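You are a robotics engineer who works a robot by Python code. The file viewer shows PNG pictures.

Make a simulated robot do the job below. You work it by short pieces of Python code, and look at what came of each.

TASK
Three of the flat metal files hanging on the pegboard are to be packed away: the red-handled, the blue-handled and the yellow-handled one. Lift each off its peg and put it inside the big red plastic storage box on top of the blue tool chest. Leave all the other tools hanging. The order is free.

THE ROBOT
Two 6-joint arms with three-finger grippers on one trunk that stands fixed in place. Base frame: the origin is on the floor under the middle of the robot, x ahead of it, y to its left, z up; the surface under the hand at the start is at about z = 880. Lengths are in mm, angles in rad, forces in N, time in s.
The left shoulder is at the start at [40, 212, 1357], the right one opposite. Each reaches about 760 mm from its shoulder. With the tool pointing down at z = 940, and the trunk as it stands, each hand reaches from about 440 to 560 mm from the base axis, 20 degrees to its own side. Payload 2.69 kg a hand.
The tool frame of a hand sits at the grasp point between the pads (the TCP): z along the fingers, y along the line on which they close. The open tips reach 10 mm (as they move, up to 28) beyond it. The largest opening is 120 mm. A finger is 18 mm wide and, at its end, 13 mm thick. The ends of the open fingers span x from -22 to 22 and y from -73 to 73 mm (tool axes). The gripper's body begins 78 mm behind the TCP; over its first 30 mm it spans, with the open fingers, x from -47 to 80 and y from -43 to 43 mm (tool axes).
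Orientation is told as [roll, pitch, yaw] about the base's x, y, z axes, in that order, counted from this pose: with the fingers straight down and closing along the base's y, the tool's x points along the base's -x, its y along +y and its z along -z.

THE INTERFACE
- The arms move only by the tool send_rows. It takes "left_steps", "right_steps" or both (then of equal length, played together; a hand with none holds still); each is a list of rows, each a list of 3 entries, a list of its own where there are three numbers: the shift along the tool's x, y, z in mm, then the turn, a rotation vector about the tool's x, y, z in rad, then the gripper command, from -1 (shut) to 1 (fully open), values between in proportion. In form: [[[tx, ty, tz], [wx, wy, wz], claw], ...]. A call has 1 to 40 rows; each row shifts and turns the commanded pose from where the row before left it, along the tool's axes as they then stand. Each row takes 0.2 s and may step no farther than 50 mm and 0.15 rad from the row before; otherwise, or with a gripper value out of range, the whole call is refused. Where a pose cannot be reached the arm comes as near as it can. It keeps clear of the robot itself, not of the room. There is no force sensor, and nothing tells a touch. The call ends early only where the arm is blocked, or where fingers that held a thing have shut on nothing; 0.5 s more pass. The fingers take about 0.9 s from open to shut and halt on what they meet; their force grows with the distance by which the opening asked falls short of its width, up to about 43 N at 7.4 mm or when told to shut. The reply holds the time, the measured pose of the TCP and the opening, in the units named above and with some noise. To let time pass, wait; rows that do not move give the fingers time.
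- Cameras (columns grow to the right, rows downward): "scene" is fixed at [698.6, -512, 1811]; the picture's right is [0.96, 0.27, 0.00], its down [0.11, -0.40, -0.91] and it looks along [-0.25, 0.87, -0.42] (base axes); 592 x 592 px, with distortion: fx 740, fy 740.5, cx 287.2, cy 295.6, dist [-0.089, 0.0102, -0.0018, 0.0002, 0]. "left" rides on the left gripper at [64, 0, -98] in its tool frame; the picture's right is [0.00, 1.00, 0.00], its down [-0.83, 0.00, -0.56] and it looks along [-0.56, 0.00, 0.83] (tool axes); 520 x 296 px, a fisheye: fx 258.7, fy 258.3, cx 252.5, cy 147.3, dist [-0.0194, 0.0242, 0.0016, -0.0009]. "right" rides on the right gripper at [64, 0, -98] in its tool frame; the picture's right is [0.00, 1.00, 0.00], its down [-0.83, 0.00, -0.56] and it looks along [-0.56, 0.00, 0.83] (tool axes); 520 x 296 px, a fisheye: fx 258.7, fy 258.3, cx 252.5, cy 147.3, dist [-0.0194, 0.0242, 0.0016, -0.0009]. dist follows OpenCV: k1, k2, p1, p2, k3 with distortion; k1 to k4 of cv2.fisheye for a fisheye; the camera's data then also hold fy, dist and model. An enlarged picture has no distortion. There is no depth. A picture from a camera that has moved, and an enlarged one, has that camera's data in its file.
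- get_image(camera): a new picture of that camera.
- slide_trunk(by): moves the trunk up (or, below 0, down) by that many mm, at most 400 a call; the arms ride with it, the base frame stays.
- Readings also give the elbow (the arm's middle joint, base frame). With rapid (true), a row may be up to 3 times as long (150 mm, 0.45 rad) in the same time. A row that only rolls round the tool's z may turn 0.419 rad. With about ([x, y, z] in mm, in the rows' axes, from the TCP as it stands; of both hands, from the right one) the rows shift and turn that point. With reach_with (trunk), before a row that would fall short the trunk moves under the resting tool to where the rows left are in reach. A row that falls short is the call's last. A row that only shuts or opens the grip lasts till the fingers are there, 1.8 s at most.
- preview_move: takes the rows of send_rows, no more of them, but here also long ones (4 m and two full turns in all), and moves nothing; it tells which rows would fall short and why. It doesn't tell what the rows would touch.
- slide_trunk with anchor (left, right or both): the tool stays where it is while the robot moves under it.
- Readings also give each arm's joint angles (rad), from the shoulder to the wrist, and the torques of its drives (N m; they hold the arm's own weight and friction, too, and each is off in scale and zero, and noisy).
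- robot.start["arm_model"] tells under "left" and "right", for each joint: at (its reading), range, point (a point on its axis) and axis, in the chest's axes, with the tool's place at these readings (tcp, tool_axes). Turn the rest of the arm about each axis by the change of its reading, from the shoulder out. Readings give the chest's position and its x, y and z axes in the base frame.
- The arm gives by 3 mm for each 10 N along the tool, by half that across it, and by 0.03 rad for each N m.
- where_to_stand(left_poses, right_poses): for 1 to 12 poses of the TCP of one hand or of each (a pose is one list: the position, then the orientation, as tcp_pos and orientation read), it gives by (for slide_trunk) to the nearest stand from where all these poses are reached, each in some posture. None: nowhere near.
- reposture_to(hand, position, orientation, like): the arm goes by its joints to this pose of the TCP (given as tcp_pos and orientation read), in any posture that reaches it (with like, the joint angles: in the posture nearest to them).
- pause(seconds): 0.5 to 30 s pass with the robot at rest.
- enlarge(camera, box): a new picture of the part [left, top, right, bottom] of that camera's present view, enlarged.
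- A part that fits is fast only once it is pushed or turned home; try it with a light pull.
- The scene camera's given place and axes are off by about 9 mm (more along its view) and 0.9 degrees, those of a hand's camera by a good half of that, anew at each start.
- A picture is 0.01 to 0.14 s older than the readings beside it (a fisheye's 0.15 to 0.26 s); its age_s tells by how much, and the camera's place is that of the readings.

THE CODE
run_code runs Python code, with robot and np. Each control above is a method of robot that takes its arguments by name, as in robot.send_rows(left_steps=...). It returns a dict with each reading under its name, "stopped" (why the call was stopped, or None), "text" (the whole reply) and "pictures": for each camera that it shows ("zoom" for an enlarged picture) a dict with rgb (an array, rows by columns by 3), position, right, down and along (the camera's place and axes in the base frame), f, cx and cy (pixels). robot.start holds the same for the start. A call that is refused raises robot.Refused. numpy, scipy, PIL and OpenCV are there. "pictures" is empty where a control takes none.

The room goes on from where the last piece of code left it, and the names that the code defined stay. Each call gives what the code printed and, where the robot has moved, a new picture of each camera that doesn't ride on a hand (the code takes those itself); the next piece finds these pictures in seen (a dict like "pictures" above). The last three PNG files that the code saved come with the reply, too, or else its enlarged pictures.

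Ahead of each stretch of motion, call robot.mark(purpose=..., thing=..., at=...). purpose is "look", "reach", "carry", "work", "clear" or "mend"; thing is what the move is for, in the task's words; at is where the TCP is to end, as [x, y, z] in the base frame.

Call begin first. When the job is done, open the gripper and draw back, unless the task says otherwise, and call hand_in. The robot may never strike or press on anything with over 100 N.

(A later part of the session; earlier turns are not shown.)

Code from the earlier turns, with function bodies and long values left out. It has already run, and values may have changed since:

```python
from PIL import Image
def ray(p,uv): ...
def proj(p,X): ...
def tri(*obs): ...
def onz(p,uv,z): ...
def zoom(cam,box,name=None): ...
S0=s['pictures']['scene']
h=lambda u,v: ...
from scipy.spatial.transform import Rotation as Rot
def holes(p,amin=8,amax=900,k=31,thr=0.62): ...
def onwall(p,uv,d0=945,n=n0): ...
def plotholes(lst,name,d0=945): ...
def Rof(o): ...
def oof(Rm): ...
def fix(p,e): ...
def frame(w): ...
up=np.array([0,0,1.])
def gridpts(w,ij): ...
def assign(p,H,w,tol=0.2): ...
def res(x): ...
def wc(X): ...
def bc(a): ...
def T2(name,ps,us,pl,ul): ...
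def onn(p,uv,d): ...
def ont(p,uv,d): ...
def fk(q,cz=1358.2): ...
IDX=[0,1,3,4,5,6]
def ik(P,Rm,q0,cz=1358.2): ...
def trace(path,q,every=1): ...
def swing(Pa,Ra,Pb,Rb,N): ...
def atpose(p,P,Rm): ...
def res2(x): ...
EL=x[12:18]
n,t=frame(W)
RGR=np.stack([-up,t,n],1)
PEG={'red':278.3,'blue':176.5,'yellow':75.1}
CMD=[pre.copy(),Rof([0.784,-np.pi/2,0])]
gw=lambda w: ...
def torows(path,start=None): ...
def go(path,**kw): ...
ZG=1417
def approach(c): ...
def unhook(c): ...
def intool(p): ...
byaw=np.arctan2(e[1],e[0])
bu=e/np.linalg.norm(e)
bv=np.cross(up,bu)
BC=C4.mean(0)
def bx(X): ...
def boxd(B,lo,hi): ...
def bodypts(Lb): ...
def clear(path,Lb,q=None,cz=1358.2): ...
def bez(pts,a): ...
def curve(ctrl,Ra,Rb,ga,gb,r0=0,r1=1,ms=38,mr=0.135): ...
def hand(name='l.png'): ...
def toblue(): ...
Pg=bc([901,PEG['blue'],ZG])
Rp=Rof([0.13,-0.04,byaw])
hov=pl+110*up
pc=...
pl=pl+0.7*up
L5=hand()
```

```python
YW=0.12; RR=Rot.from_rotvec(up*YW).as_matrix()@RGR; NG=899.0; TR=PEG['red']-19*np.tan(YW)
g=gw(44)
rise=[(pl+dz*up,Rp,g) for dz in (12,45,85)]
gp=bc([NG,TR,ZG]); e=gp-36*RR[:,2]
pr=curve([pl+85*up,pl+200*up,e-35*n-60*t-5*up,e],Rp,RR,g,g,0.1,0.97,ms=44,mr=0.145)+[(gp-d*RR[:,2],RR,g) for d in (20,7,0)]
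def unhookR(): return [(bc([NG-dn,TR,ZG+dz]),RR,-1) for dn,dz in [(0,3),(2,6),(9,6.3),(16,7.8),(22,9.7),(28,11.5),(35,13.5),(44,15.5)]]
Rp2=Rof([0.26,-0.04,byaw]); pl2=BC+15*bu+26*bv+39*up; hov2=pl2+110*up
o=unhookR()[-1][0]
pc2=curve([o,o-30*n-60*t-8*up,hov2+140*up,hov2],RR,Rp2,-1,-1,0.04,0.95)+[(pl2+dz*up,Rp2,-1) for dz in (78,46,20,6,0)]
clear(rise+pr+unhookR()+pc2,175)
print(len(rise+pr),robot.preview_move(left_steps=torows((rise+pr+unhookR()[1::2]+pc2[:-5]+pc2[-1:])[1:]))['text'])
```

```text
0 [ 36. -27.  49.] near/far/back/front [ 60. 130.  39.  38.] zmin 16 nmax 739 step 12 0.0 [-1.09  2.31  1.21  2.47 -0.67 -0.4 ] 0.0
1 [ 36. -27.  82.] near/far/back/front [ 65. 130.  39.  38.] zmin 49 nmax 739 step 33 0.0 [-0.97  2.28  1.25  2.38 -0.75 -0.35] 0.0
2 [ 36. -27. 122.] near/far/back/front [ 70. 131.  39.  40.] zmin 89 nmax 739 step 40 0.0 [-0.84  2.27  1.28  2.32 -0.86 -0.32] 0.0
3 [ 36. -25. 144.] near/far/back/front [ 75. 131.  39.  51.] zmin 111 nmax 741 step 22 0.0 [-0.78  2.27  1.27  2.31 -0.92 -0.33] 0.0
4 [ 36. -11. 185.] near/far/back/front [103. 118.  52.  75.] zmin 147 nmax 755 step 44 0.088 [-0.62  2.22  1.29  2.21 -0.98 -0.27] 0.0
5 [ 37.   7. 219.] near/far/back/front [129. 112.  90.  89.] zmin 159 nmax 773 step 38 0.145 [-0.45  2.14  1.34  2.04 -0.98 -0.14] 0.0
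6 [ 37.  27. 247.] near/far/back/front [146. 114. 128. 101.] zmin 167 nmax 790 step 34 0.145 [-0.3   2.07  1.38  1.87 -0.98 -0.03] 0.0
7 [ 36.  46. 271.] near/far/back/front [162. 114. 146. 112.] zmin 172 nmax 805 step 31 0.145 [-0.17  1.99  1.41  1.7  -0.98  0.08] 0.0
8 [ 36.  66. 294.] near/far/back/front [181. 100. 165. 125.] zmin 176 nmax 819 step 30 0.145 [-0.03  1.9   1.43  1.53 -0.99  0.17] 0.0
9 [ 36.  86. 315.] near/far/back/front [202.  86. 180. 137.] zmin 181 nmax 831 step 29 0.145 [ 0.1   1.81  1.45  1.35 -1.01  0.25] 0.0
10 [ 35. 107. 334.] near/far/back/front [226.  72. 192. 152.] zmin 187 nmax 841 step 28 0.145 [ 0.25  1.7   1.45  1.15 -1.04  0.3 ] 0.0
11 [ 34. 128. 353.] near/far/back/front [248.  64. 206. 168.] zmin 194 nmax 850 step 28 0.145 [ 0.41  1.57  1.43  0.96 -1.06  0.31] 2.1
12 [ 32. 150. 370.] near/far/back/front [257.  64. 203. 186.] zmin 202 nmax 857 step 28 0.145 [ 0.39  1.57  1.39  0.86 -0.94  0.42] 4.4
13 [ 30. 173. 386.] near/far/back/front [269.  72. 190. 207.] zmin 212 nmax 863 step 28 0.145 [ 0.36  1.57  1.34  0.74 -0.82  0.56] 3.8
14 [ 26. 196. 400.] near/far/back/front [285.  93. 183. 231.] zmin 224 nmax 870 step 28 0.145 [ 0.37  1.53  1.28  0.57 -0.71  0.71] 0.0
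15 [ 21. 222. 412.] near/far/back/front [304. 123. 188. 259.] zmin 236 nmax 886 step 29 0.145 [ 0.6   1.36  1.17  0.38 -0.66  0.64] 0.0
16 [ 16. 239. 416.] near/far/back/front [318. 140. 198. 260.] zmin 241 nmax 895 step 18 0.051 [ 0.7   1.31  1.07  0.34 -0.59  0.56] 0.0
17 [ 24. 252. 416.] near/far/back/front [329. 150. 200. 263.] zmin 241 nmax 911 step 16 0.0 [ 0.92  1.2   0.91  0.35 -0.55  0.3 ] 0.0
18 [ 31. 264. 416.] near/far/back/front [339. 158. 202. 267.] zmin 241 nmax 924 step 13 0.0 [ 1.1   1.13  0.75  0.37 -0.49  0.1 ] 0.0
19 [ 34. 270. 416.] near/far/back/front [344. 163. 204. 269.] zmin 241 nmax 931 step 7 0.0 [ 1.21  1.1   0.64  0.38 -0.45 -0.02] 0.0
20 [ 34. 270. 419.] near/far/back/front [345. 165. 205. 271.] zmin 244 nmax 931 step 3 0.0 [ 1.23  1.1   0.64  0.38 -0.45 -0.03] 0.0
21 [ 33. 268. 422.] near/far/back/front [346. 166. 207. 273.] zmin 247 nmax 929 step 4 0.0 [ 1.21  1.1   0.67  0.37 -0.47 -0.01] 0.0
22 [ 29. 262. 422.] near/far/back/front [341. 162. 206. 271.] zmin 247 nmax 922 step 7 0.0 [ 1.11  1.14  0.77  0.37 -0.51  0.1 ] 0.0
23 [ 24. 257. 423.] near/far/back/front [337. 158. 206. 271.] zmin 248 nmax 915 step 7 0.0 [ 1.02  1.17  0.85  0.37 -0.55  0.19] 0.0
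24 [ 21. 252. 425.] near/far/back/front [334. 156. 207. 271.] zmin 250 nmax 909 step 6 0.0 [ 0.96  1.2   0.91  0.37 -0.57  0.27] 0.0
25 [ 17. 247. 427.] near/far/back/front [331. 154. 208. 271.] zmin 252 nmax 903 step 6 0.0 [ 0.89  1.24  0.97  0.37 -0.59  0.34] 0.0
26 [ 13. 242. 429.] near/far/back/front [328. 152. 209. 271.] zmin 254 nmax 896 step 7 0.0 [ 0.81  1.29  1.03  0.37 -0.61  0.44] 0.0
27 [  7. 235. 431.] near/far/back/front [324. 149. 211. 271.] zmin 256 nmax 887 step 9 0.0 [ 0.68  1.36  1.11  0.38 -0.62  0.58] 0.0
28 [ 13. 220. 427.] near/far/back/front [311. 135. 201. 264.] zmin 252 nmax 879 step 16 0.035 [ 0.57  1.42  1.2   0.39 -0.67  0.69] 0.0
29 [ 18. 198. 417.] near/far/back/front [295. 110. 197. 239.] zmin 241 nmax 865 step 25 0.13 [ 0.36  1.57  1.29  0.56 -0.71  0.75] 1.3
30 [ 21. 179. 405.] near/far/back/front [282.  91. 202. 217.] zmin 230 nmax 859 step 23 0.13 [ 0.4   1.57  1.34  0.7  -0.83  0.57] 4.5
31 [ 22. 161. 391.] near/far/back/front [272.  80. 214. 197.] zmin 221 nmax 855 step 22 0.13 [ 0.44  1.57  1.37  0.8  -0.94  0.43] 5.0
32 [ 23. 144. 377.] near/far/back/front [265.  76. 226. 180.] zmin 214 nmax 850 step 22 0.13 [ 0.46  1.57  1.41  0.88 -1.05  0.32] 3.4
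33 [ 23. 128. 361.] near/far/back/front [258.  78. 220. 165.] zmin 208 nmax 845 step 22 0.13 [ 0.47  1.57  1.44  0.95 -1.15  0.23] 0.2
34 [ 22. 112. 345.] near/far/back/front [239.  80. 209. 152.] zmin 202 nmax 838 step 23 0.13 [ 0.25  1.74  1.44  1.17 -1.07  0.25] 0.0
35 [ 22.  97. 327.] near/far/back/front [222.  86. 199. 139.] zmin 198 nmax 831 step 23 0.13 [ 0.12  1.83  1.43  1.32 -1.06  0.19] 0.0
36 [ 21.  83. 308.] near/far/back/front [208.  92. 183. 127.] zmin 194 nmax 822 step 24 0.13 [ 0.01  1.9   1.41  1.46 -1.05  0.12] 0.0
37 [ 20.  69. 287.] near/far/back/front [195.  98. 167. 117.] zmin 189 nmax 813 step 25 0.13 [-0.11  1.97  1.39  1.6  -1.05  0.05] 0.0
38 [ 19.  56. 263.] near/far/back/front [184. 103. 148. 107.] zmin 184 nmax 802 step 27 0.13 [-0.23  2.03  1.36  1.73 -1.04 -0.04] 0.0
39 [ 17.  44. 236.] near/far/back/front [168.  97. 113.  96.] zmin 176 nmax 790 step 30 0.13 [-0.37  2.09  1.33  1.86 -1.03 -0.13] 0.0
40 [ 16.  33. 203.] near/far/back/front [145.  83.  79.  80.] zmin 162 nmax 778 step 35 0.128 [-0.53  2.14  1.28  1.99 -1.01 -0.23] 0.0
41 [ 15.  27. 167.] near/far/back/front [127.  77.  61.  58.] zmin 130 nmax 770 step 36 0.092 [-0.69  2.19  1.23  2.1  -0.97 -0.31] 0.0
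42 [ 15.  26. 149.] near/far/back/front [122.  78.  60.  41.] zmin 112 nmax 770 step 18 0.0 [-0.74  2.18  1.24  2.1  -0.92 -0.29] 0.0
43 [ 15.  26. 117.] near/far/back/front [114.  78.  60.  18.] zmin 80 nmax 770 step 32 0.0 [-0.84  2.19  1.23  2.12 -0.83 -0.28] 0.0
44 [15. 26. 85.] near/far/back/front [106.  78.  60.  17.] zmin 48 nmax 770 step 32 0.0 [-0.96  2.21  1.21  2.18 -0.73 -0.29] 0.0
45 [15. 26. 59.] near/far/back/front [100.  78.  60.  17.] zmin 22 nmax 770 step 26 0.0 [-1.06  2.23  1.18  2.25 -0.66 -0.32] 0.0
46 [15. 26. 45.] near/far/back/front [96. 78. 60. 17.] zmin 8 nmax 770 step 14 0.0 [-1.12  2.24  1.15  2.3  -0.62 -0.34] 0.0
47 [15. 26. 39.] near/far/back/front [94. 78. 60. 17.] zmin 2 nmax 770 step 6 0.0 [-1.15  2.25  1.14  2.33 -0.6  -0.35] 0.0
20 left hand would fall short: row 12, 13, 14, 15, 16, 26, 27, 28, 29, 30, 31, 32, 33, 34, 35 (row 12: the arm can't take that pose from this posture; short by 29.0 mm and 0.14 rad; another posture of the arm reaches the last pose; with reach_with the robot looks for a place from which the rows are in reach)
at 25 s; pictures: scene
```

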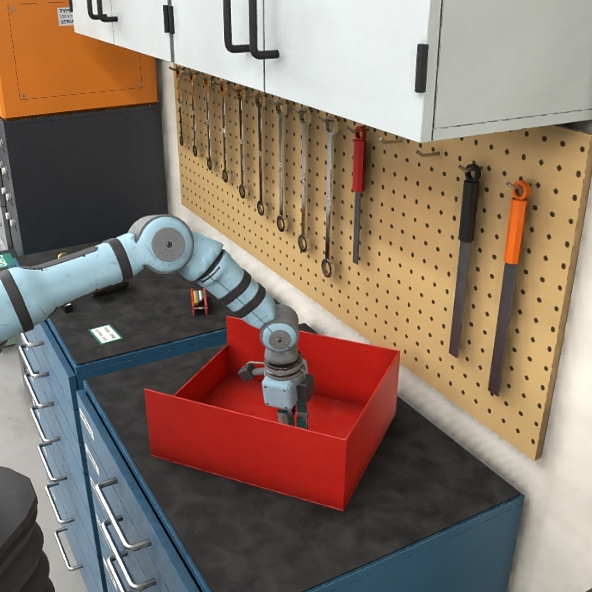

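```python
def jcurve(poses,seeds,g,ms=42,mr=0.14):
    Q=[ik(P,Rm,np.array(sd,float)) for (P,Rm),sd in zip(poses,seeds)]; print([(np.round(q[IDX],2),round(e,1)) for q,e in Q]); Q=[q for q,e in Q]
    A=np.linspace(0,1,200); F=[fk(bez(Q,a))[:2] for a in A]
    c=np.r_[0,np.cumsum([max(np.linalg.norm(b[0]-a[0])/ms,Rot.from_matrix(a[1].T@b[1]).magnitude()/mr) for a,b in zip(F,F[1:])])]
    N=int(np.ceil(c[-1]+1)); wts=np.r_[0.5,np.ones(N-2),0.5]; cs=np.cumsum(wts)/wts.sum()
    out=[]
    for a in np.interp(cs*c[-1],c,A):
        P,Rm,_=fk(bez(Q,a)); out.append((P,Rot.from_matrix(Rm).as_matrix(),g))
    out[-1]=(poses[-1][0],poses[-1][1],g); return out
sU=[-0.7,2.25,0,1.3,2.3,-0.95,-0.3]; sG=[-0.5,2.1,0,1.1,0.2,-0.5,2.1]
YW=0.14; RR=Rot.from_rotvec(up*YW).as_matrix()@RGR; TR=PEG['red']-19*np.tan(YW); g=gw(42)
rise=[(pl+dz*up,Rp,g) for dz in (12,45,85)]
gp=bc([NG,TR,ZG]); e=gp-34*RR[:,2]
RRy=Rot.from_rotvec(up*0.05).as_matrix()@RR
pr=jcurve([(pl+85*up,Rp),(pl+200*up+30*bv,Rp),(e-30*n-25*t,RRy),(e,RR)],[sU,sU,sG,sG],g)+[(gp-d*RR[:,2],RR,g) for d in (20,7,0)]
o=unhookR()[-1][0]
pc2=jcurve([(o,RR),(o-35*n-60*t,RRy),(hov2+120*up,Rp2),(hov2,Rp2)],[sG,sG,sU,sU],-1,ms=38,mr=0.135)+[(pl2+dz*up,Rp2,-1) for dz in (78,46,20,6,0)]
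clear(rise+pr+unhookR()+pc2,175)
print(len(rise+pr),robot.preview_move(left_steps=torows((rise+pr+unhookR()[1::2]+pc2[:-5]+pc2[-1:])[1:]))['text'])
```

```text
[(array([-0.84,  2.27,  1.28,  2.32, -0.86, -0.32]), np.float64(0.0)), (array([-0.68,  2.31,  1.01,  2.41, -1.22, -0.52]), np.float64(0.0)), (array([-0.01,  1.73,  1.34,  0.19, -0.74,  1.53]), np.float64(0.0)), (array([-0.29,  1.87,  1.06,  0.16, -0.44,  1.83]), np.float64(0.0))]
[(array([-0.1 ,  1.8 ,  1.11,  0.28, -0.48,  1.54]), np.float64(0.0)), (array([-0.04,  1.81,  1.45,  0.24, -0.86,  1.58]), np.float64(0.0)), (array([-0.52,  2.27,  1.1 ,  2.18, -1.23, -0.43]), np.float64(0.0)), (array([-0.74,  2.18,  1.24,  2.1 , -0.92, -0.29]), np.float64(0.0))]
0 [ 36. -27.  49.] near/far/back/front [ 60. 130.  39.  38.] zmin 16 nmax 739 step 12 0.0 [-1.09  2.31  1.21  2.47 -0.67 -0.4 ] 0.0
1 [ 36. -27.  82.] near/far/back/front [ 65. 130.  39.  38.] zmin 49 nmax 739 step 33 0.0 [-0.97  2.28  1.25  2.38 -0.75 -0.35] 0.0
2 [ 36. -27. 122.] near/far/back/front [ 70. 131.  39.  40.] zmin 89 nmax 739 step 40 0.0 [-0.84  2.27  1.28  2.32 -0.86 -0.32] 0.0
3 [ 37. -17. 140.] near/far/back/front [ 81. 122.  38.  49.] zmin 107 nmax 748 step 21 0.02 [-0.81  2.27  1.24  2.31 -0.91 -0.34] 0.0
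4 [ 33.  11. 171.] near/far/back/front [114.  92.  44.  67.] zmin 135 nmax 773 step 42 0.097 [-0.74  2.25  1.19  2.22 -0.97 -0.28] 0.0
5 [ 25.  43. 196.] near/far/back/front [148.  71.  67.  79.] zmin 156 nmax 799 step 41 0.136 [-0.67  2.22  1.17  2.09 -0.99 -0.17] 0.0
6 [ 17.  72. 217.] near/far/back/front [177.  69.  93.  86.] zmin 165 nmax 822 step 37 0.14 [-0.61  2.19  1.16  1.94 -0.99 -0.04] 0.0
7 [  9.  99. 235.] near/far/back/front [196.  81. 120.  90.] zmin 169 nmax 841 step 33 0.14 [-0.56  2.15  1.16  1.8  -0.98  0.09] 0.0
8 [  3. 123. 253.] near/far/back/front [216.  72. 149.  93.] zmin 171 nmax 857 step 31 0.14 [-0.51  2.12  1.16  1.65 -0.96  0.22] 0.0
9 [ -2. 145. 271.] near/far/back/front [234.  59. 170.  96.] zmin 172 nmax 870 step 29 0.14 [-0.46  2.08  1.16  1.51 -0.94  0.36] 0.0
10 [ -6. 165. 288.] near/far/back/front [242.  48. 187. 101.] zmin 173 nmax 879 step 27 0.14 [-0.42  2.05  1.17  1.36 -0.91  0.49] 0.0
11 [ -8. 183. 306.] near/far/back/front [250.  36. 206. 109.] zmin 175 nmax 886 step 25 0.14 [-0.38  2.02  1.17  1.21 -0.88  0.64] 0.0
12 [ -9. 198. 324.] near/far/back/front [259.  38. 220. 121.] zmin 179 nmax 891 step 24 0.14 [-0.34  1.99  1.17  1.06 -0.85  0.78] 0.0
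13 [ -8. 210. 343.] near/far/back/front [268.  52. 233. 139.] zmin 185 nmax 893 step 22 0.14 [-0.3   1.95  1.18  0.91 -0.81  0.93] 0.0
14 [ -5. 220. 361.] near/far/back/front [279.  72. 242. 163.] zmin 194 nmax 893 step 21 0.14 [-0.27  1.92  1.18  0.76 -0.76  1.09] 0.0
15 [ -1. 226. 379.] near/far/back/front [289.  93. 228. 191.] zmin 205 nmax 889 step 20 0.14 [-0.24  1.89  1.17  0.6  -0.71  1.26] 0.0
16 [  5. 231. 395.] near/far/back/front [299. 114. 214. 223.] zmin 219 nmax 889 step 18 0.14 [-0.22  1.86  1.16  0.43 -0.64  1.44] 0.0
17 [ 12. 234. 410.] near/far/back/front [309. 132. 201. 255.] zmin 234 nmax 892 step 17 0.139 [-0.23  1.85  1.13  0.25 -0.55  1.66] 0.0
18 [ 18. 240. 416.] near/far/back/front [318. 141. 198. 262.] zmin 241 nmax 898 step 10 0.067 [-0.29  1.87  1.06  0.16 -0.44  1.83] 0.0
19 [ 25. 252. 416.] near/far/back/front [328. 150. 200. 265.] zmin 241 nmax 912 step 14 0.0 [-0.48  1.95  0.92  0.1  -0.35  2.08] 0.0
20 [ 31. 263. 416.] near/far/back/front [338. 159. 202. 268.] zmin 241 nmax 925 step 13 0.0 [-0.67  2.02  0.76  0.03 -0.27  2.33] 0.0
21 [ 34. 269. 416.] near/far/back/front [343. 163. 204. 270.] zmin 241 nmax 932 step 7 0.0 [-0.78  2.05  0.66 -0.04 -0.21  2.5 ] 0.0
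22 [ 34. 269. 419.] near/far/back/front [344. 165. 205. 272.] zmin 244 nmax 932 step 3 0.0 [-0.77  2.05  0.65 -0.02 -0.2   2.48] 0.0
23 [ 33. 268. 422.] near/far/back/front [345. 166. 207. 274.] zmin 247 nmax 930 step 4 0.0 [-0.74  2.05  0.68  0.02 -0.21  2.4 ] 0.0
24 [ 29. 262. 422.] near/far/back/front [340. 162. 206. 272.] zmin 247 nmax 923 step 7 0.0 [-0.63  2.01  0.77  0.08 -0.26  2.24] 0.0
25 [ 25. 257. 423.] near/far/back/front [336. 159. 206. 272.] zmin 248 nmax 916 step 7 0.0 [-0.52  1.98  0.86  0.13 -0.31  2.1 ] 0.0
26 [ 21. 252. 425.] near/far/back/front [333. 156. 207. 272.] zmin 250 nmax 910 step 6 0.0 [-0.44  1.95  0.92  0.16 -0.34  1.98] 0.0
27 [ 17. 247. 427.] near/far/back/front [331. 154. 208. 272.] zmin 252 nmax 904 step 6 0.0 [-0.35  1.91  0.98  0.2  -0.38  1.87] 0.0
28 [ 13. 242. 429.] near/far/back/front [327. 152. 209. 272.] zmin 254 nmax 897 step 7 0.0 [-0.25  1.87  1.04  0.24 -0.42  1.73] 0.0
29 [  8. 234. 431.] near/far/back/front [323. 149. 211. 272.] zmin 256 nmax 888 step 9 0.0 [-0.1   1.8   1.11  0.28 -0.48  1.54] 0.0
30 [ 14. 221. 427.] near/far/back/front [309. 135. 202. 262.] zmin 251 nmax 883 step 15 0.05 [-0.09  1.82  1.2   0.32 -0.59  1.5 ] 0.0
31 [ 13. 213. 412.] near/far/back/front [296. 115. 207. 233.] zmin 236 nmax 878 step 17 0.132 [-0.12  1.85  1.24  0.46 -0.7   1.35] 0.0
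32 [  9. 207. 396.] near/far/back/front [286.  96. 219. 205.] zmin 223 nmax 878 step 17 0.133 [-0.15  1.89  1.26  0.59 -0.77  1.21] 0.0
33 [  5. 201. 380.] near/far/back/front [276.  78. 234. 179.] zmin 211 nmax 882 step 18 0.133 [-0.18  1.92  1.27  0.72 -0.82  1.08] 0.0
34 [  2. 193. 362.] near/far/back/front [268.  64. 237. 157.] zmin 203 nmax 883 step 19 0.133 [-0.21  1.95  1.27  0.85 -0.86  0.94] 0.0
35 [ -1. 184. 345.] near/far/back/front [260.  55. 225. 141.] zmin 196 nmax 882 step 20 0.133 [-0.25  1.98  1.26  0.98 -0.9   0.81] 0.0
36 [ -3. 173. 328.] near/far/back/front [253.  54. 215. 128.] zmin 193 nmax 878 step 21 0.133 [-0.29  2.01  1.26  1.11 -0.94  0.68] 0.0
37 [ -4. 159. 311.] near/far/back/front [248.  60. 201. 119.] zmin 191 nmax 872 step 21 0.133 [-0.32  2.04  1.25  1.24 -0.96  0.55] 0.0
38 [ -4. 145. 295.] near/far/back/front [243.  70. 187. 113.] zmin 191 nmax 865 step 22 0.133 [-0.36  2.07  1.24  1.37 -0.99  0.42] 0.0
39 [ -3. 128. 278.] near/far/back/front [231.  79. 175. 110.] zmin 191 nmax 855 step 23 0.133 [-0.41  2.09  1.23  1.49 -1.01  0.29] 0.0
40 [ -0. 110. 261.] near/far/back/front [216.  87. 150. 107.] zmin 190 nmax 843 step 25 0.133 [-0.45  2.12  1.22  1.62 -1.02  0.16] 0.0
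41 [  3.  90. 244.] near/far/back/front [203.  92. 125. 104.] zmin 187 nmax 828 step 26 0.133 [-0.5   2.15  1.21  1.75 -1.03  0.03] 0.0
42 [  8.  70. 224.] near/far/back/front [181.  78. 100.  97.] zmin 181 nmax 811 step 29 0.133 [-0.55  2.17  1.21  1.88 -1.03 -0.09] 0.0
43 [ 13.  47. 200.] near/far/back/front [154.  70.  76.  84.] zmin 160 nmax 791 step 34 0.133 [-0.62  2.19  1.21  2.01 -1.02 -0.22] 0.0
44 [ 16.  30. 167.] near/far/back/front [130.  74.  59.  58.] zmin 130 nmax 774 step 37 0.096 [-0.7   2.19  1.22  2.09 -0.96 -0.3 ] 0.0
45 [ 15.  26. 149.] near/far/back/front [122.  78.  60.  41.] zmin 112 nmax 770 step 19 0.015 [-0.74  2.18  1.24  2.1  -0.92 -0.29] 0.0
46 [ 15.  26. 117.] near/far/back/front [114.  78.  60.  18.] zmin 80 nmax 770 step 32 0.0 [-0.84  2.19  1.23  2.12 -0.83 -0.28] 0.0
47 [15. 26. 85.] near/far/back/front [106.  78.  60.  17.] zmin 48 nmax 770 step 32 0.0 [-0.96  2.21  1.21  2.18 -0.73 -0.29] 0.0
48 [15. 26. 59.] near/far/back/front [100.  78.  60.  17.] zmin 22 nmax 770 step 26 0.0 [-1.06  2.23  1.18  2.25 -0.66 -0.32] 0.0
49 [15. 26. 45.] near/far/back/front [96. 78. 60. 17.] zmin 8 nmax 770 step 14 0.0 [-1.12  2.24  1.15  2.3  -0.62 -0.34] 0.0
50 [15. 26. 39.] near/far/back/front [94. 78. 60. 17.] zmin 2 nmax 770 step 6 0.0 [-1.15  2.25  1.14  2.33 -0.6  -0.35] 0.0
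Traceback (most recent call last):
  File "code28", line 20, in <module>
    print(len(rise+pr),robot.preview_move(left_steps=torows((rise+pr+unhookR()[1::2]+pc2[:-5]+pc2[-1:])[1:]))['text'])
                       ~~~~~~~~~~~~~~~~~~^^^^^^^^^^^^^^^^^^^^^^^^^^^^^^^^^^^^^^^^^^^^^^^^^^^^^^^^^^^^^^^^^^^^
Refused: the rows must be a list of 1 to 40 entries
at 25 s; pictures: none, as the robot has not moved
```

```python
pr=jcurve([(pl+85*up,Rp),(pl+210*up-25*n,Rp),(e-45*n-45*t,RRy),(e,RR)],[sU,sU,sG,sG],g,ms=44,mr=0.145)+[(gp-d*RR[:,2],RR,g) for d in (20,8,1)]
clear(rise+pr,0)
print(robot.preview_move(left_steps=torows(rise+pr+unhookR()[1::3]+pc2[:-5:2]+pc2[-1:]))['text'])
```

```text
[(array([-0.84,  2.27,  1.28,  2.32, -0.86, -0.32]), np.float64(0.0)), (array([-0.44,  2.28,  1.36,  2.22, -1.2 , -0.26]), np.float64(0.0)), (array([ 0.1 ,  1.67,  1.46,  0.18, -0.86,  1.43]), np.float64(0.0)), (array([-0.29,  1.87,  1.06,  0.16, -0.44,  1.83]), np.float64(0.0))]
0 [ 36. -27.  49.] near/far/back/front [ 60. 130.  72. 124.] zmin 16 nmax 719 step 12 0.0 [-1.09  2.31  1.21  2.47 -0.67 -0.4 ] 0.0
1 [ 36. -27.  82.] near/far/back/front [ 65. 130.  76. 140.] zmin 49 nmax 719 step 33 0.0 [-0.97  2.28  1.25  2.38 -0.75 -0.35] 0.0
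2 [ 36. -27. 122.] near/far/back/front [ 70. 131.  97. 166.] zmin 89 nmax 719 step 40 0.0 [-0.84  2.27  1.28  2.32 -0.86 -0.32] 0.0
3 [ 36. -27. 144.] near/far/back/front [ 72. 133. 113. 181.] zmin 110 nmax 718 step 22 0.012 [-0.77  2.27  1.29  2.28 -0.91 -0.3 ] 0.0
4 [ 30.  -7. 181.] near/far/back/front [102. 112. 120. 199.] zmin 144 nmax 725 step 43 0.107 [-0.63  2.23  1.32  2.13 -0.98 -0.17] 0.0
5 [ 25.  21. 207.] near/far/back/front [134.  95. 125. 204.] zmin 166 nmax 743 step 38 0.143 [-0.54  2.19  1.33  1.95 -1.   -0.03] 0.0
6 [ 21.  48. 227.] near/far/back/front [162.  90. 132. 212.] zmin 183 nmax 762 step 34 0.143 [-0.46  2.15  1.34  1.8  -1.    0.11] 0.0
7 [ 19.  73. 245.] near/far/back/front [188.  95. 140. 220.] zmin 199 nmax 779 step 31 0.143 [-0.4   2.11  1.35  1.64 -0.99  0.24] 0.0
8 [ 17.  96. 263.] near/far/back/front [204. 100. 150. 224.] zmin 215 nmax 795 step 29 0.143 [-0.35  2.07  1.35  1.49 -0.98  0.37] 0.0
9 [ 16. 118. 281.] near/far/back/front [216. 100. 163. 227.] zmin 233 nmax 809 step 28 0.143 [-0.31  2.03  1.35  1.35 -0.96  0.5 ] 0.0
10 [ 16. 137. 299.] near/far/back/front [226. 111. 179. 231.] zmin 251 nmax 822 step 27 0.143 [-0.27  2.    1.35  1.2  -0.93  0.63] 0.0
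11 [ 15. 155. 317.] near/far/back/front [234. 130. 191. 236.] zmin 271 nmax 833 step 26 0.143 [-0.23  1.96  1.34  1.06 -0.9   0.77] 0.0
12 [ 15. 172. 336.] near/far/back/front [243. 153. 204. 241.] zmin 291 nmax 848 step 25 0.143 [-0.2   1.93  1.33  0.91 -0.87  0.91] 0.0
13 [ 15. 186. 354.] near/far/back/front [255. 168. 221. 245.] zmin 295 nmax 861 step 24 0.143 [-0.18  1.9   1.32  0.76 -0.83  1.05] 0.0
14 [ 15. 199. 373.] near/far/back/front [268. 167. 240. 251.] zmin 301 nmax 871 step 23 0.143 [-0.16  1.87  1.3   0.61 -0.78  1.21] 0.0
15 [ 15. 211. 391.] near/far/back/front [282. 170. 257. 256.] zmin 308 nmax 879 step 22 0.143 [-0.16  1.84  1.26  0.44 -0.71  1.39] 0.0
16 [ 16. 225. 408.] near/far/back/front [301. 174. 256. 259.] zmin 315 nmax 888 step 22 0.142 [-0.19  1.83  1.18  0.25 -0.59  1.63] 0.0
17 [ 18. 240. 416.] near/far/back/front [318. 179. 258. 262.] zmin 321 nmax 898 step 17 0.064 [-0.29  1.87  1.06  0.16 -0.44  1.83] 0.0
18 [ 25. 252. 416.] near/far/back/front [328. 179. 254. 265.] zmin 321 nmax 912 step 14 0.0 [-0.48  1.95  0.92  0.1  -0.35  2.08] 0.0
19 [ 31. 262. 416.] near/far/back/front [337. 180. 251. 268.] zmin 321 nmax 924 step 12 0.0 [-0.65  2.01  0.77  0.04 -0.27  2.3 ] 0.0
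20 [ 34. 268. 416.] near/far/back/front [342. 179. 249. 269.] zmin 321 nmax 931 step 7 0.0 [-0.76  2.05  0.67 -0.03 -0.22  2.47] 0.0
every row is in reach
at 25 s; pictures: scene
```

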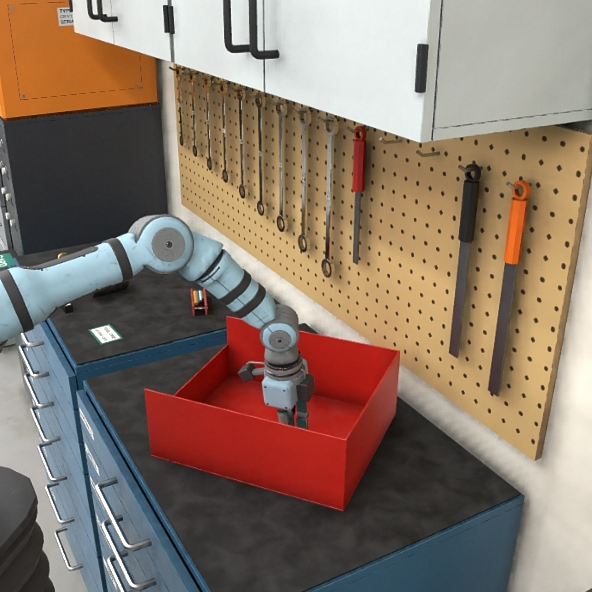

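```python
robot.mark(purpose='clear',thing='blue-handled file',at=(pl+85*up).tolist())
r=go([(pl,Rp,g)]+rise)
L6=hand('l.png'); P6,R6=np.array(r['left_tcp_pos']),Rof(r['left_orientation'])
def bluepx(p):
    im=p['rgb'][:260,200:300].astype(int); return ((im[...,2]>im[...,0]+35)&(im[...,2]>im[...,1]+25)).sum()
print(bluepx(L5),bluepx(L6))
if r['stopped'] is None and 300<bluepx(L6)<0.6*bluepx(L5):
    CMD[0]=CMD[0]+1.0*n-0.6*t
    p=[(a,b,gw(42) if k<2 else gw(54)) for k,(a,b,_) in enumerate(pr[:-3])]+[(gp-d*RR[:,2],RR,gw(w)) for d,w in ((21,54),(9,46),(2,42))]
    robot.mark(purpose='reach',thing='red-handled file',at=gp.tolist())
    r=go(p)
    G1=zoom('left',[170,90,340,260],'g1.png')
    G2=zoom('scene',[305,115,405,215],'g2.png')
```

```text
stopped None t 27.1 tcp [ 407.1  536.1 1124.6] wc [ 666.544   94.091 1124.6  ] err [ 1.594 -2.098  1.017] rot err [-0.004 -0.001  0.003] grip 41.7 
 q [-0.827, 2.269, 0.0, 1.278, 2.314, -0.864, -0.325] tau [8.52, 6.14, -0.29, -2.47, -0.03, 0.11, -0.01] chest [0.8, -0.1, 1358.1]
5916 2895
stopped None t 31.1 tcp [ 440.9  828.1 1418.2] wc [ 896.13   277.657 1418.2  ] err [-0.89   0.014  1.2  ] rot err [ 0.003 -0.002 -0.006] grip 42.5 
 q [-0.712, 2.035, 0.0, 0.709, -0.002, -0.234, 2.405] tau [6.97, 9.47, -0.31, -3.07, -0.1, -1.18, -0.01] chest [0.5, 0.1, 1358.2]
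at 31 s; pictures: scene, l.png, g1.png, g2.png
```

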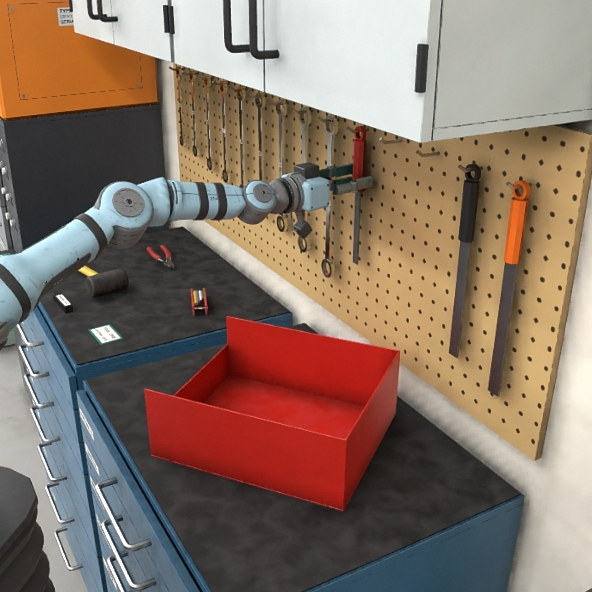

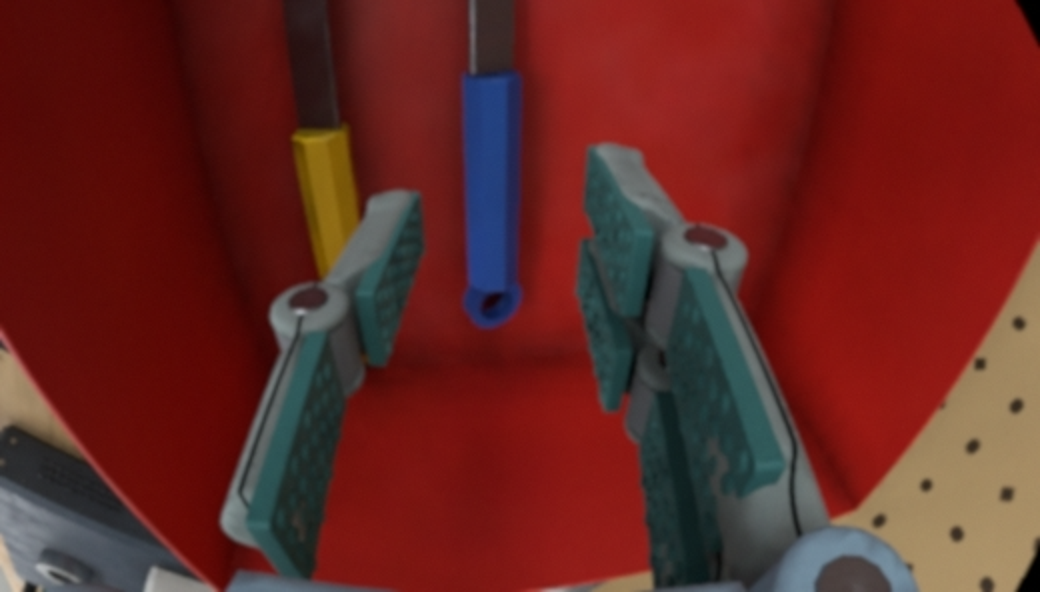

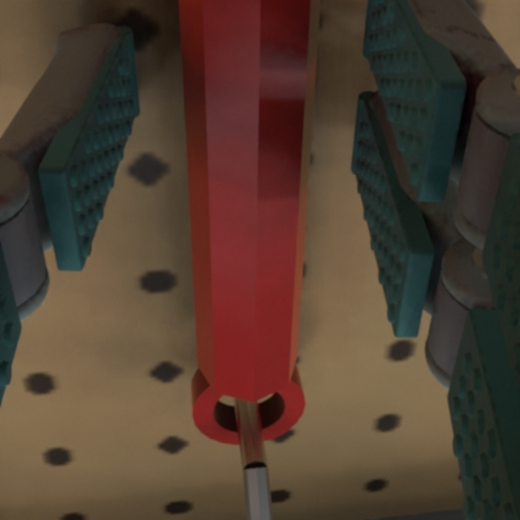

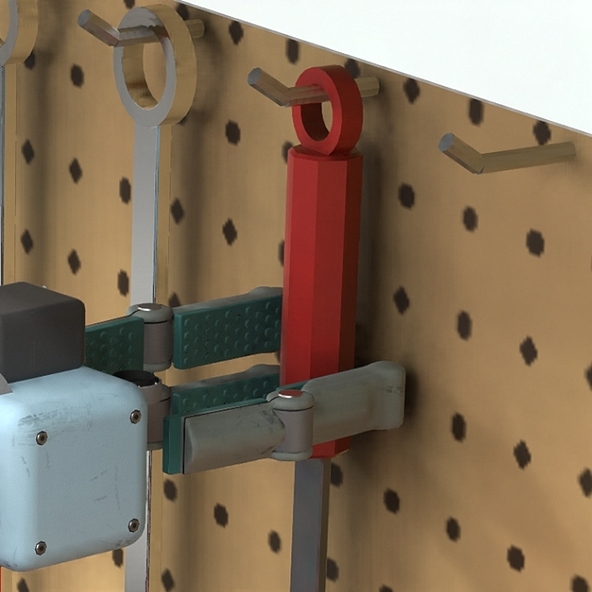

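```python
print('blue in box',bx(onz(fix(atpose(L6,P6,R6),EL),h(492,180),1015)))
CMD[0]=CMD[0]-1.3*n-0.1*t+1.0*up
r=go([(gp,RR,gw(34)),(gp,RR,-1)])
G1=zoom('left',[170,90,340,260],'g1.png')
G2=zoom('scene',[305,115,405,215],'g2.png')
```

```text
blue in box [ 62.551 -17.527  13.617]
stopped None t 31.8 tcp [ 442.8  830.5 1416.4] wc [ 899.169  278.024 1416.4  ] err [ 0.169  0.102 -0.6  ] rot err [ 0.002  0.008 -0.002] grip 23.4 
 q [-0.771, 2.053, 0.0, 0.651, -0.017, -0.195, 2.471] tau [6.55, 8.73, -0.35, -3.05, -0.05, -1.02, -0.01] chest [-0.0, -0.1, 1358.2]
at 32 s; pictures: scene, g1.png, g2.png
```

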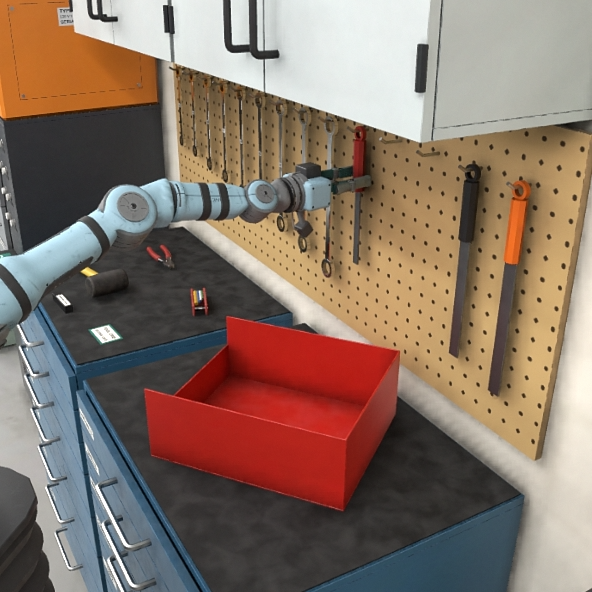

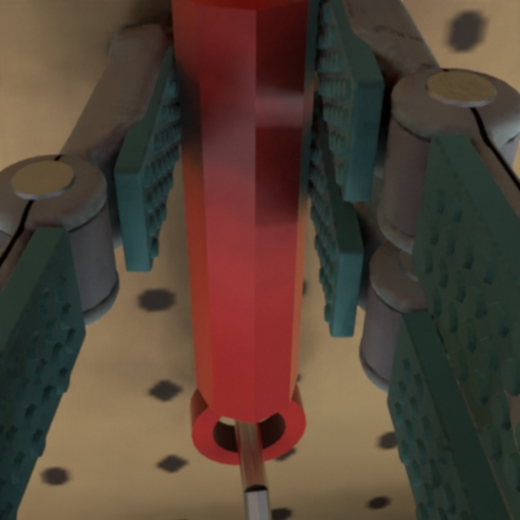

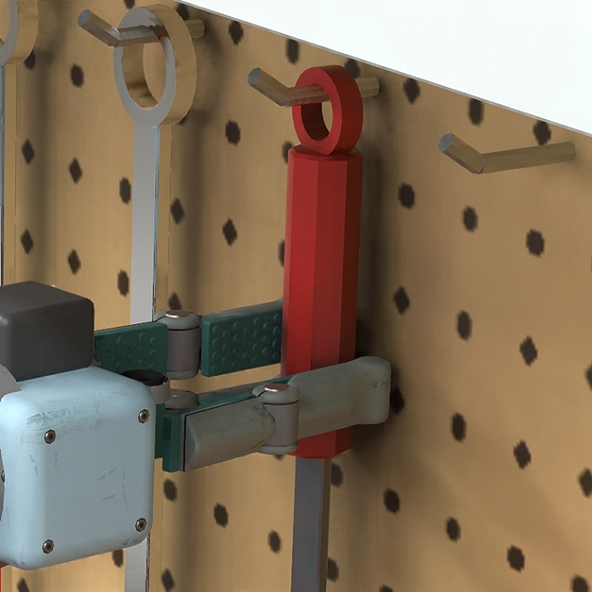

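```python
Rp2=Rof([0.29,-0.04,byaw]); pl2=BC+13*bu+31*bv+39.5*up; hov2=pl2+110*up
robot.mark(purpose='carry',thing='red-handled file',at=pl2.tolist())
r=go(unhookR())
G1=zoom('left',[150,50,360,260],'g1.png')
G2=zoom('scene',[260,105,440,285],'g2.png')
o=CMD[0]
pc2=jcurve([(o,RR),(o-42*n-65*t,RRy),(hov2+120*up-15*n,Rp2),(hov2,Rp2)],[sG,sG,sU,sU],-1,ms=38,mr=0.135)+[(pl2+dz*up,Rp2,-1) for dz in (78,46,20,6,0)]
clear(pc2,175); print(robot.preview_move(left_steps=torows(pc2))['text'])
```

```text
stopped None t 33.8 tcp [ 413.3  800.9 1431.8] wc [ 857.38   277.773 1431.8  ] err [ 2.38  -0.149 -0.7  ] rot err [ 0.    -0.005  0.004] grip 23.4 
 q [-0.129, 1.82, 0.0, 1.103, 0.264, -0.469, 1.587] tau [5.86, 12.46, -0.34, -1.33, -0.51, 0.1, 0.0] chest [-0.1, 0.3, 1358.2]
[(array([-0.1 ,  1.8 ,  1.11,  0.28, -0.48,  1.54]), np.float64(0.0)), (array([ 0.01,  1.78,  1.5 ,  0.23, -0.9 ,  1.53]), np.float64(0.0)), (array([-0.42,  2.23,  1.24,  2.04, -1.23, -0.32]), np.float64(0.0)), (array([-0.73,  2.18,  1.25,  2.04, -0.91, -0.25]), np.float64(0.0))]
0 [ 15. 219. 427.] near/far/back/front [308. 135. 200. 263.] zmin 251 nmax 882 step 17 0.042 [-0.08  1.81  1.21  0.31 -0.59  1.49] 0.0
1 [ 16. 207. 412.] near/far/back/front [292. 111. 201. 235.] zmin 236 nmax 875 step 19 0.129 [-0.09  1.84  1.28  0.44 -0.72  1.35] 0.0
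2 [ 14. 199. 396.] near/far/back/front [280.  91. 211. 207.] zmin 222 nmax 874 step 18 0.13 [-0.11  1.87  1.3   0.57 -0.79  1.21] 0.0
3 [ 11. 191. 380.] near/far/back/front [270.  74. 226. 181.] zmin 211 nmax 876 step 19 0.13 [-0.14  1.9   1.32  0.69 -0.84  1.08] 0.0
4 [  9. 182. 363.] near/far/back/front [261.  61. 231. 160.] zmin 202 nmax 876 step 19 0.13 [-0.17  1.93  1.33  0.82 -0.89  0.95] 0.0
5 [  6. 172. 346.] near/far/back/front [253.  54. 219. 144.] zmin 195 nmax 875 step 20 0.13 [-0.2   1.95  1.33  0.94 -0.92  0.83] 0.0
6 [  4. 161. 329.] near/far/back/front [246.  55. 209. 131.] zmin 191 nmax 871 step 20 0.13 [-0.23  1.98  1.33  1.06 -0.95  0.7 ] 0.0
7 [  3. 149. 312.] near/far/back/front [241.  62. 197. 120.] zmin 189 nmax 866 step 21 0.13 [-0.26  2.01  1.32  1.18 -0.98  0.58] 0.0
8 [  2. 135. 296.] near/far/back/front [236.  72. 184. 113.] zmin 188 nmax 858 step 22 0.13 [-0.3   2.04  1.32  1.3  -1.    0.46] 0.0
9 [  1. 119. 279.] near/far/back/front [226.  79. 172. 108.] zmin 188 nmax 849 step 23 0.13 [-0.34  2.06  1.31  1.42 -1.02  0.34] 0.0
10 [  2. 102. 263.] near/far/back/front [213.  87. 152. 105.] zmin 187 nmax 837 step 24 0.13 [-0.39  2.09  1.3   1.54 -1.03  0.21] 0.0
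11 [  4.  84. 245.] near/far/back/front [199.  93. 127. 102.] zmin 185 nmax 822 step 25 0.13 [-0.44  2.12  1.29  1.67 -1.04  0.09] 0.0
12 [  7.  65. 226.] near/far/back/front [178.  82. 103.  96.] zmin 180 nmax 806 step 27 0.13 [-0.5   2.14  1.28  1.79 -1.04 -0.04] 0.0
13 [ 11.  46. 201.] near/far/back/front [153.  73.  79.  83.] zmin 161 nmax 788 step 32 0.13 [-0.58  2.17  1.26  1.93 -1.01 -0.16] 0.0
14 [ 14.  32. 168.] near/far/back/front [131.  72.  62.  57.] zmin 129 nmax 774 step 36 0.092 [-0.68  2.18  1.25  2.03 -0.96 -0.25] 0.0
15 [ 13.  31. 149.] near/far/back/front [127.  72.  62.  40.] zmin 112 nmax 773 step 18 0.012 [-0.73  2.18  1.25  2.04 -0.91 -0.25] 0.0
16 [ 13.  31. 117.] near/far/back/front [117.  72.  62.  16.] zmin 80 nmax 773 step 32 0.0 [-0.83  2.18  1.25  2.06 -0.82 -0.24] 0.0
17 [13. 31. 85.] near/far/back/front [108.  72.  62.  15.] zmin 48 nmax 773 step 32 0.0 [-0.95  2.2   1.22  2.11 -0.72 -0.24] 0.0
18 [13. 31. 59.] near/far/back/front [102.  72.  62.  15.] zmin 22 nmax 773 step 26 0.0 [-1.05  2.22  1.19  2.18 -0.64 -0.26] 0.0
19 [13. 31. 45.] near/far/back/front [97. 72. 62. 15.] zmin 8 nmax 773 step 14 0.0 [-1.11  2.24  1.17  2.23 -0.61 -0.28] 0.0
20 [13. 31. 39.] near/far/back/front [95. 72. 62. 15.] zmin 2 nmax 773 step 6 0.0 [-1.14  2.24  1.16  2.25 -0.59 -0.29] 0.0
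every row is in reach
at 34 s; pictures: scene, g1.png, g2.png
```

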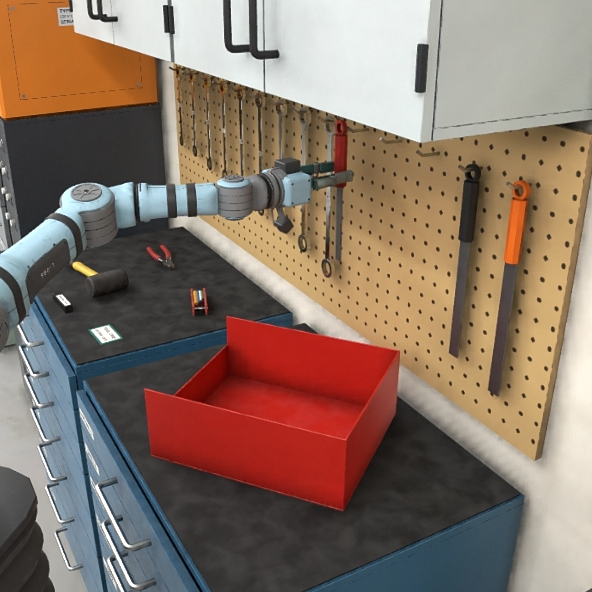

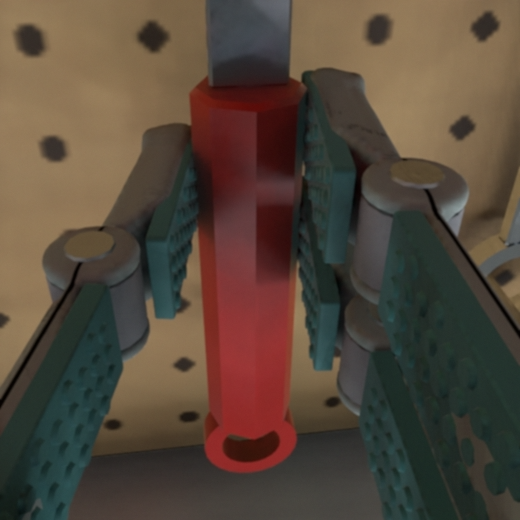

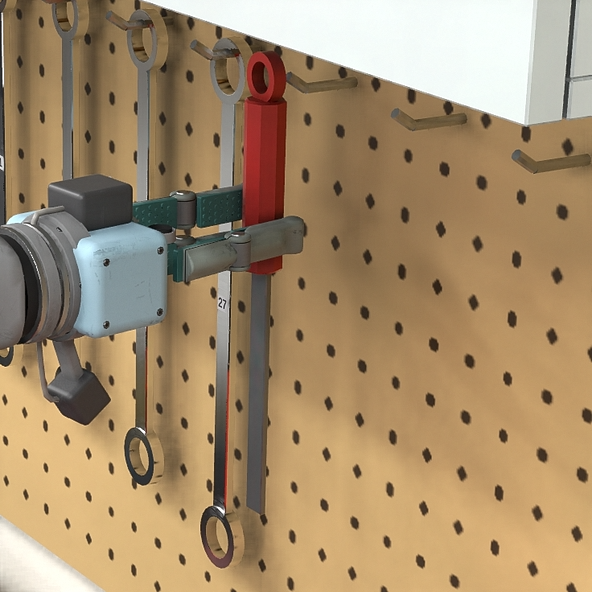

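```python
robot.mark(purpose='carry',thing='red-handled file',at=pl2.tolist())
r=go(pc2)
L7=hand()
G2=zoom('scene',[130,270,430,570],'g2.png')
```

```text
stopped None t 38.4 tcp [ 391.3  597.6 1041.8] wc [ 698.623  148.889 1041.8  ] err [ 1.694 -0.876  0.917] rot err [-0.002  0.001  0.003] grip 23.4 
 q [-1.14, 2.246, 0.0, 1.155, 2.251, -0.592, -0.293] tau [9.61, 3.68, -0.34, -2.53, -0.2, 0.41, 0.05] chest [0.5, 0.1, 1358.2]
at 38 s; pictures: scene, l.png, g2.png
```

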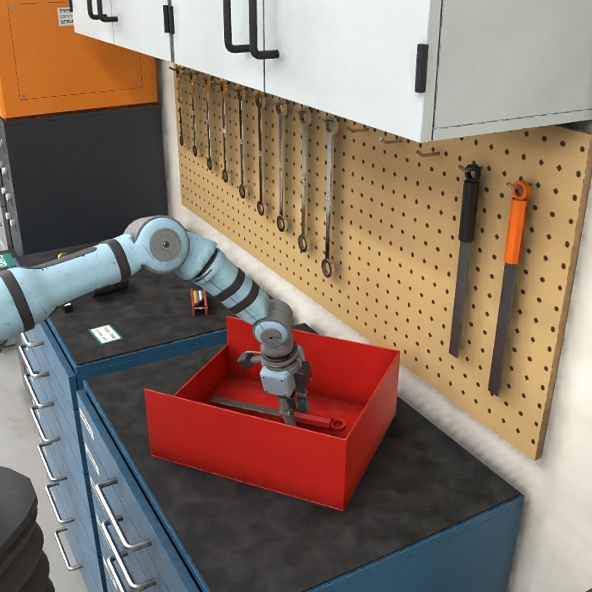

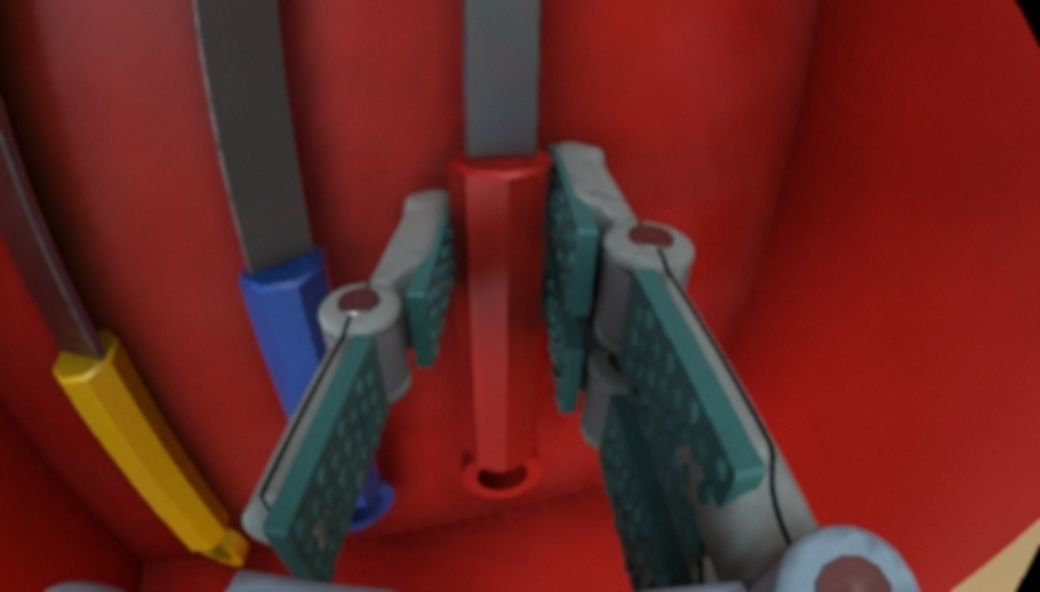

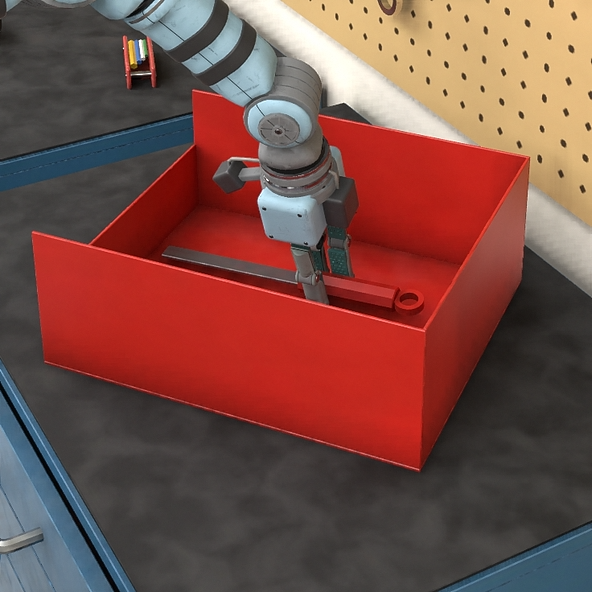

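```python
endp=BC+20*bu-55*bv+270*up; Re=Rof([0.12,-0.04,byaw]); g=gw(39)
p=[(pl2,Rp2,g)]+[(pl2+dz*up,Rp2,g) for dz in (12,45)]+curve([pl2+45*up,pl2+170*up,endp],Rp2,Re,g,1,ms=44)
p[-1]=(p[-1][0],p[-1][1],1.0)
pv=robot.preview_move(left_steps=torows(p))['text']; print(pv)
if pv.startswith('every'):
    robot.mark(purpose='clear',thing='red-handled file',at=endp.tolist())
    r=go(p)
    L8=hand()
    G1=zoom('left',[130,0,400,200],'g1.png')
    S9=robot.get_image(camera='scene')['pictures']['scene']
    Image.fromarray(np.clip(np.abs(S9['rgb'].astype(int)-S0['rgb'].astype(int))*3,0,255).astype(np.uint8)).save('d.png')
```

```text
every row is in reach
stopped None t 41.5 tcp [ 387.9  509.  1270.7] wc [ 633.829   88.364 1270.7  ] err [ 0.83  -3.453 -0.683] rot err [-0.     0.003 -0.   ] grip 119.9 
 q [-0.414, 2.323, 0.0, 1.342, 2.274, -1.248, -0.274] tau [7.37, 7.56, -0.32, -2.49, -0.1, 0.21, 0.04] chest [0.2, -0.6, 1358.2]
at 42 s; pictures: scene, l.png, g1.png, d.png
```

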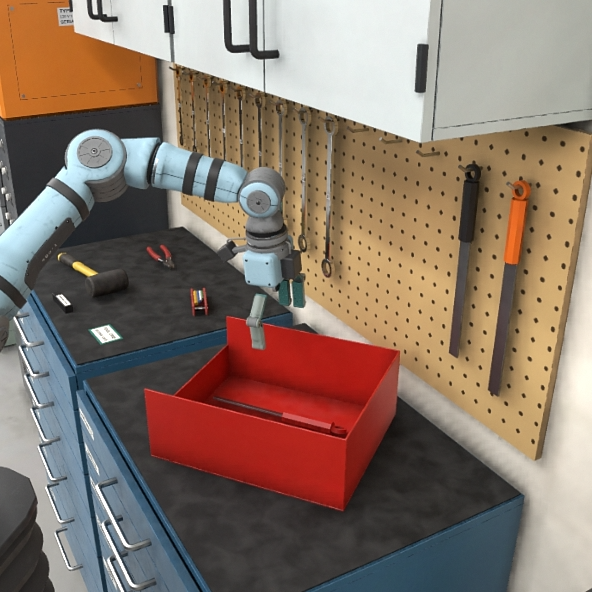

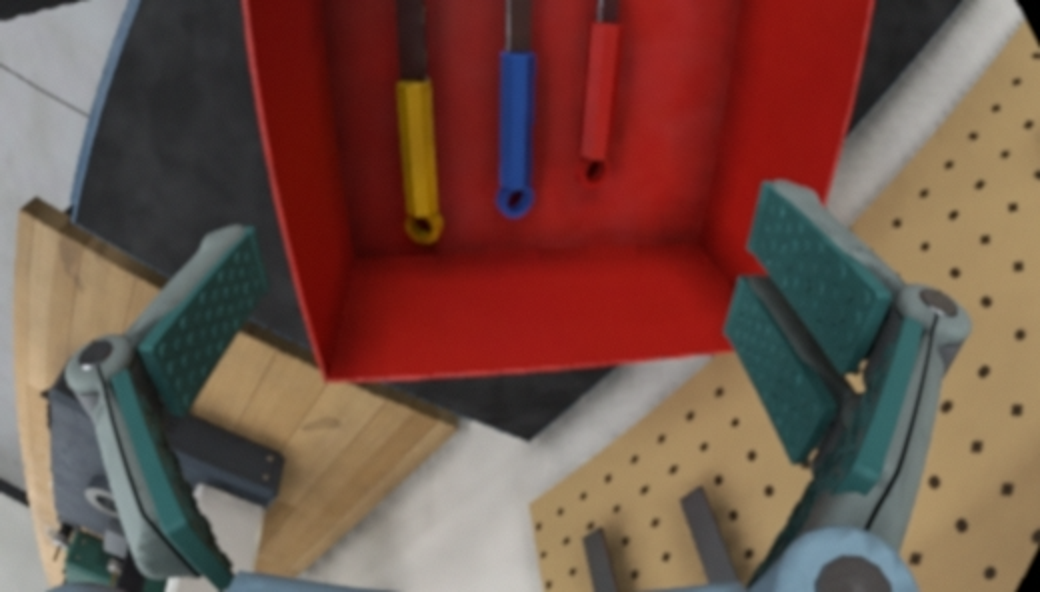

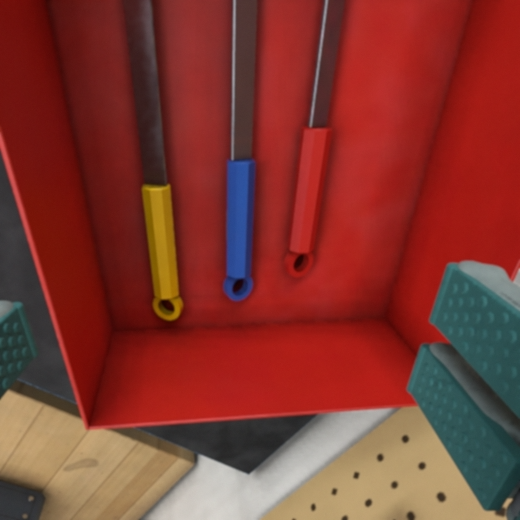

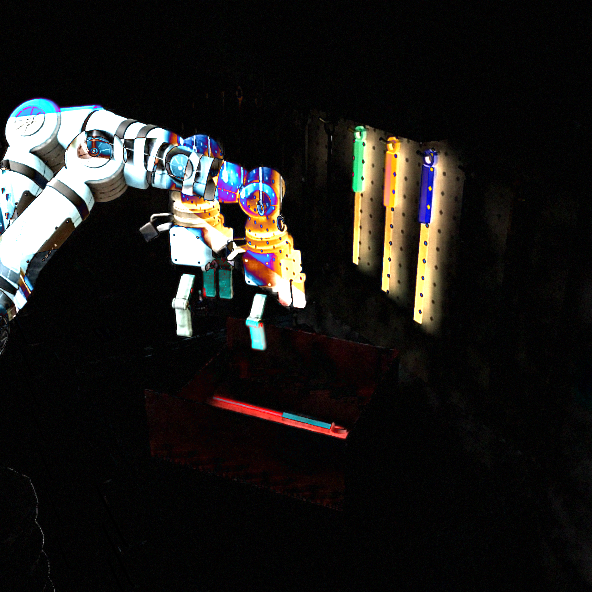

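Request:
hand_in()

```text
Handed in.
```

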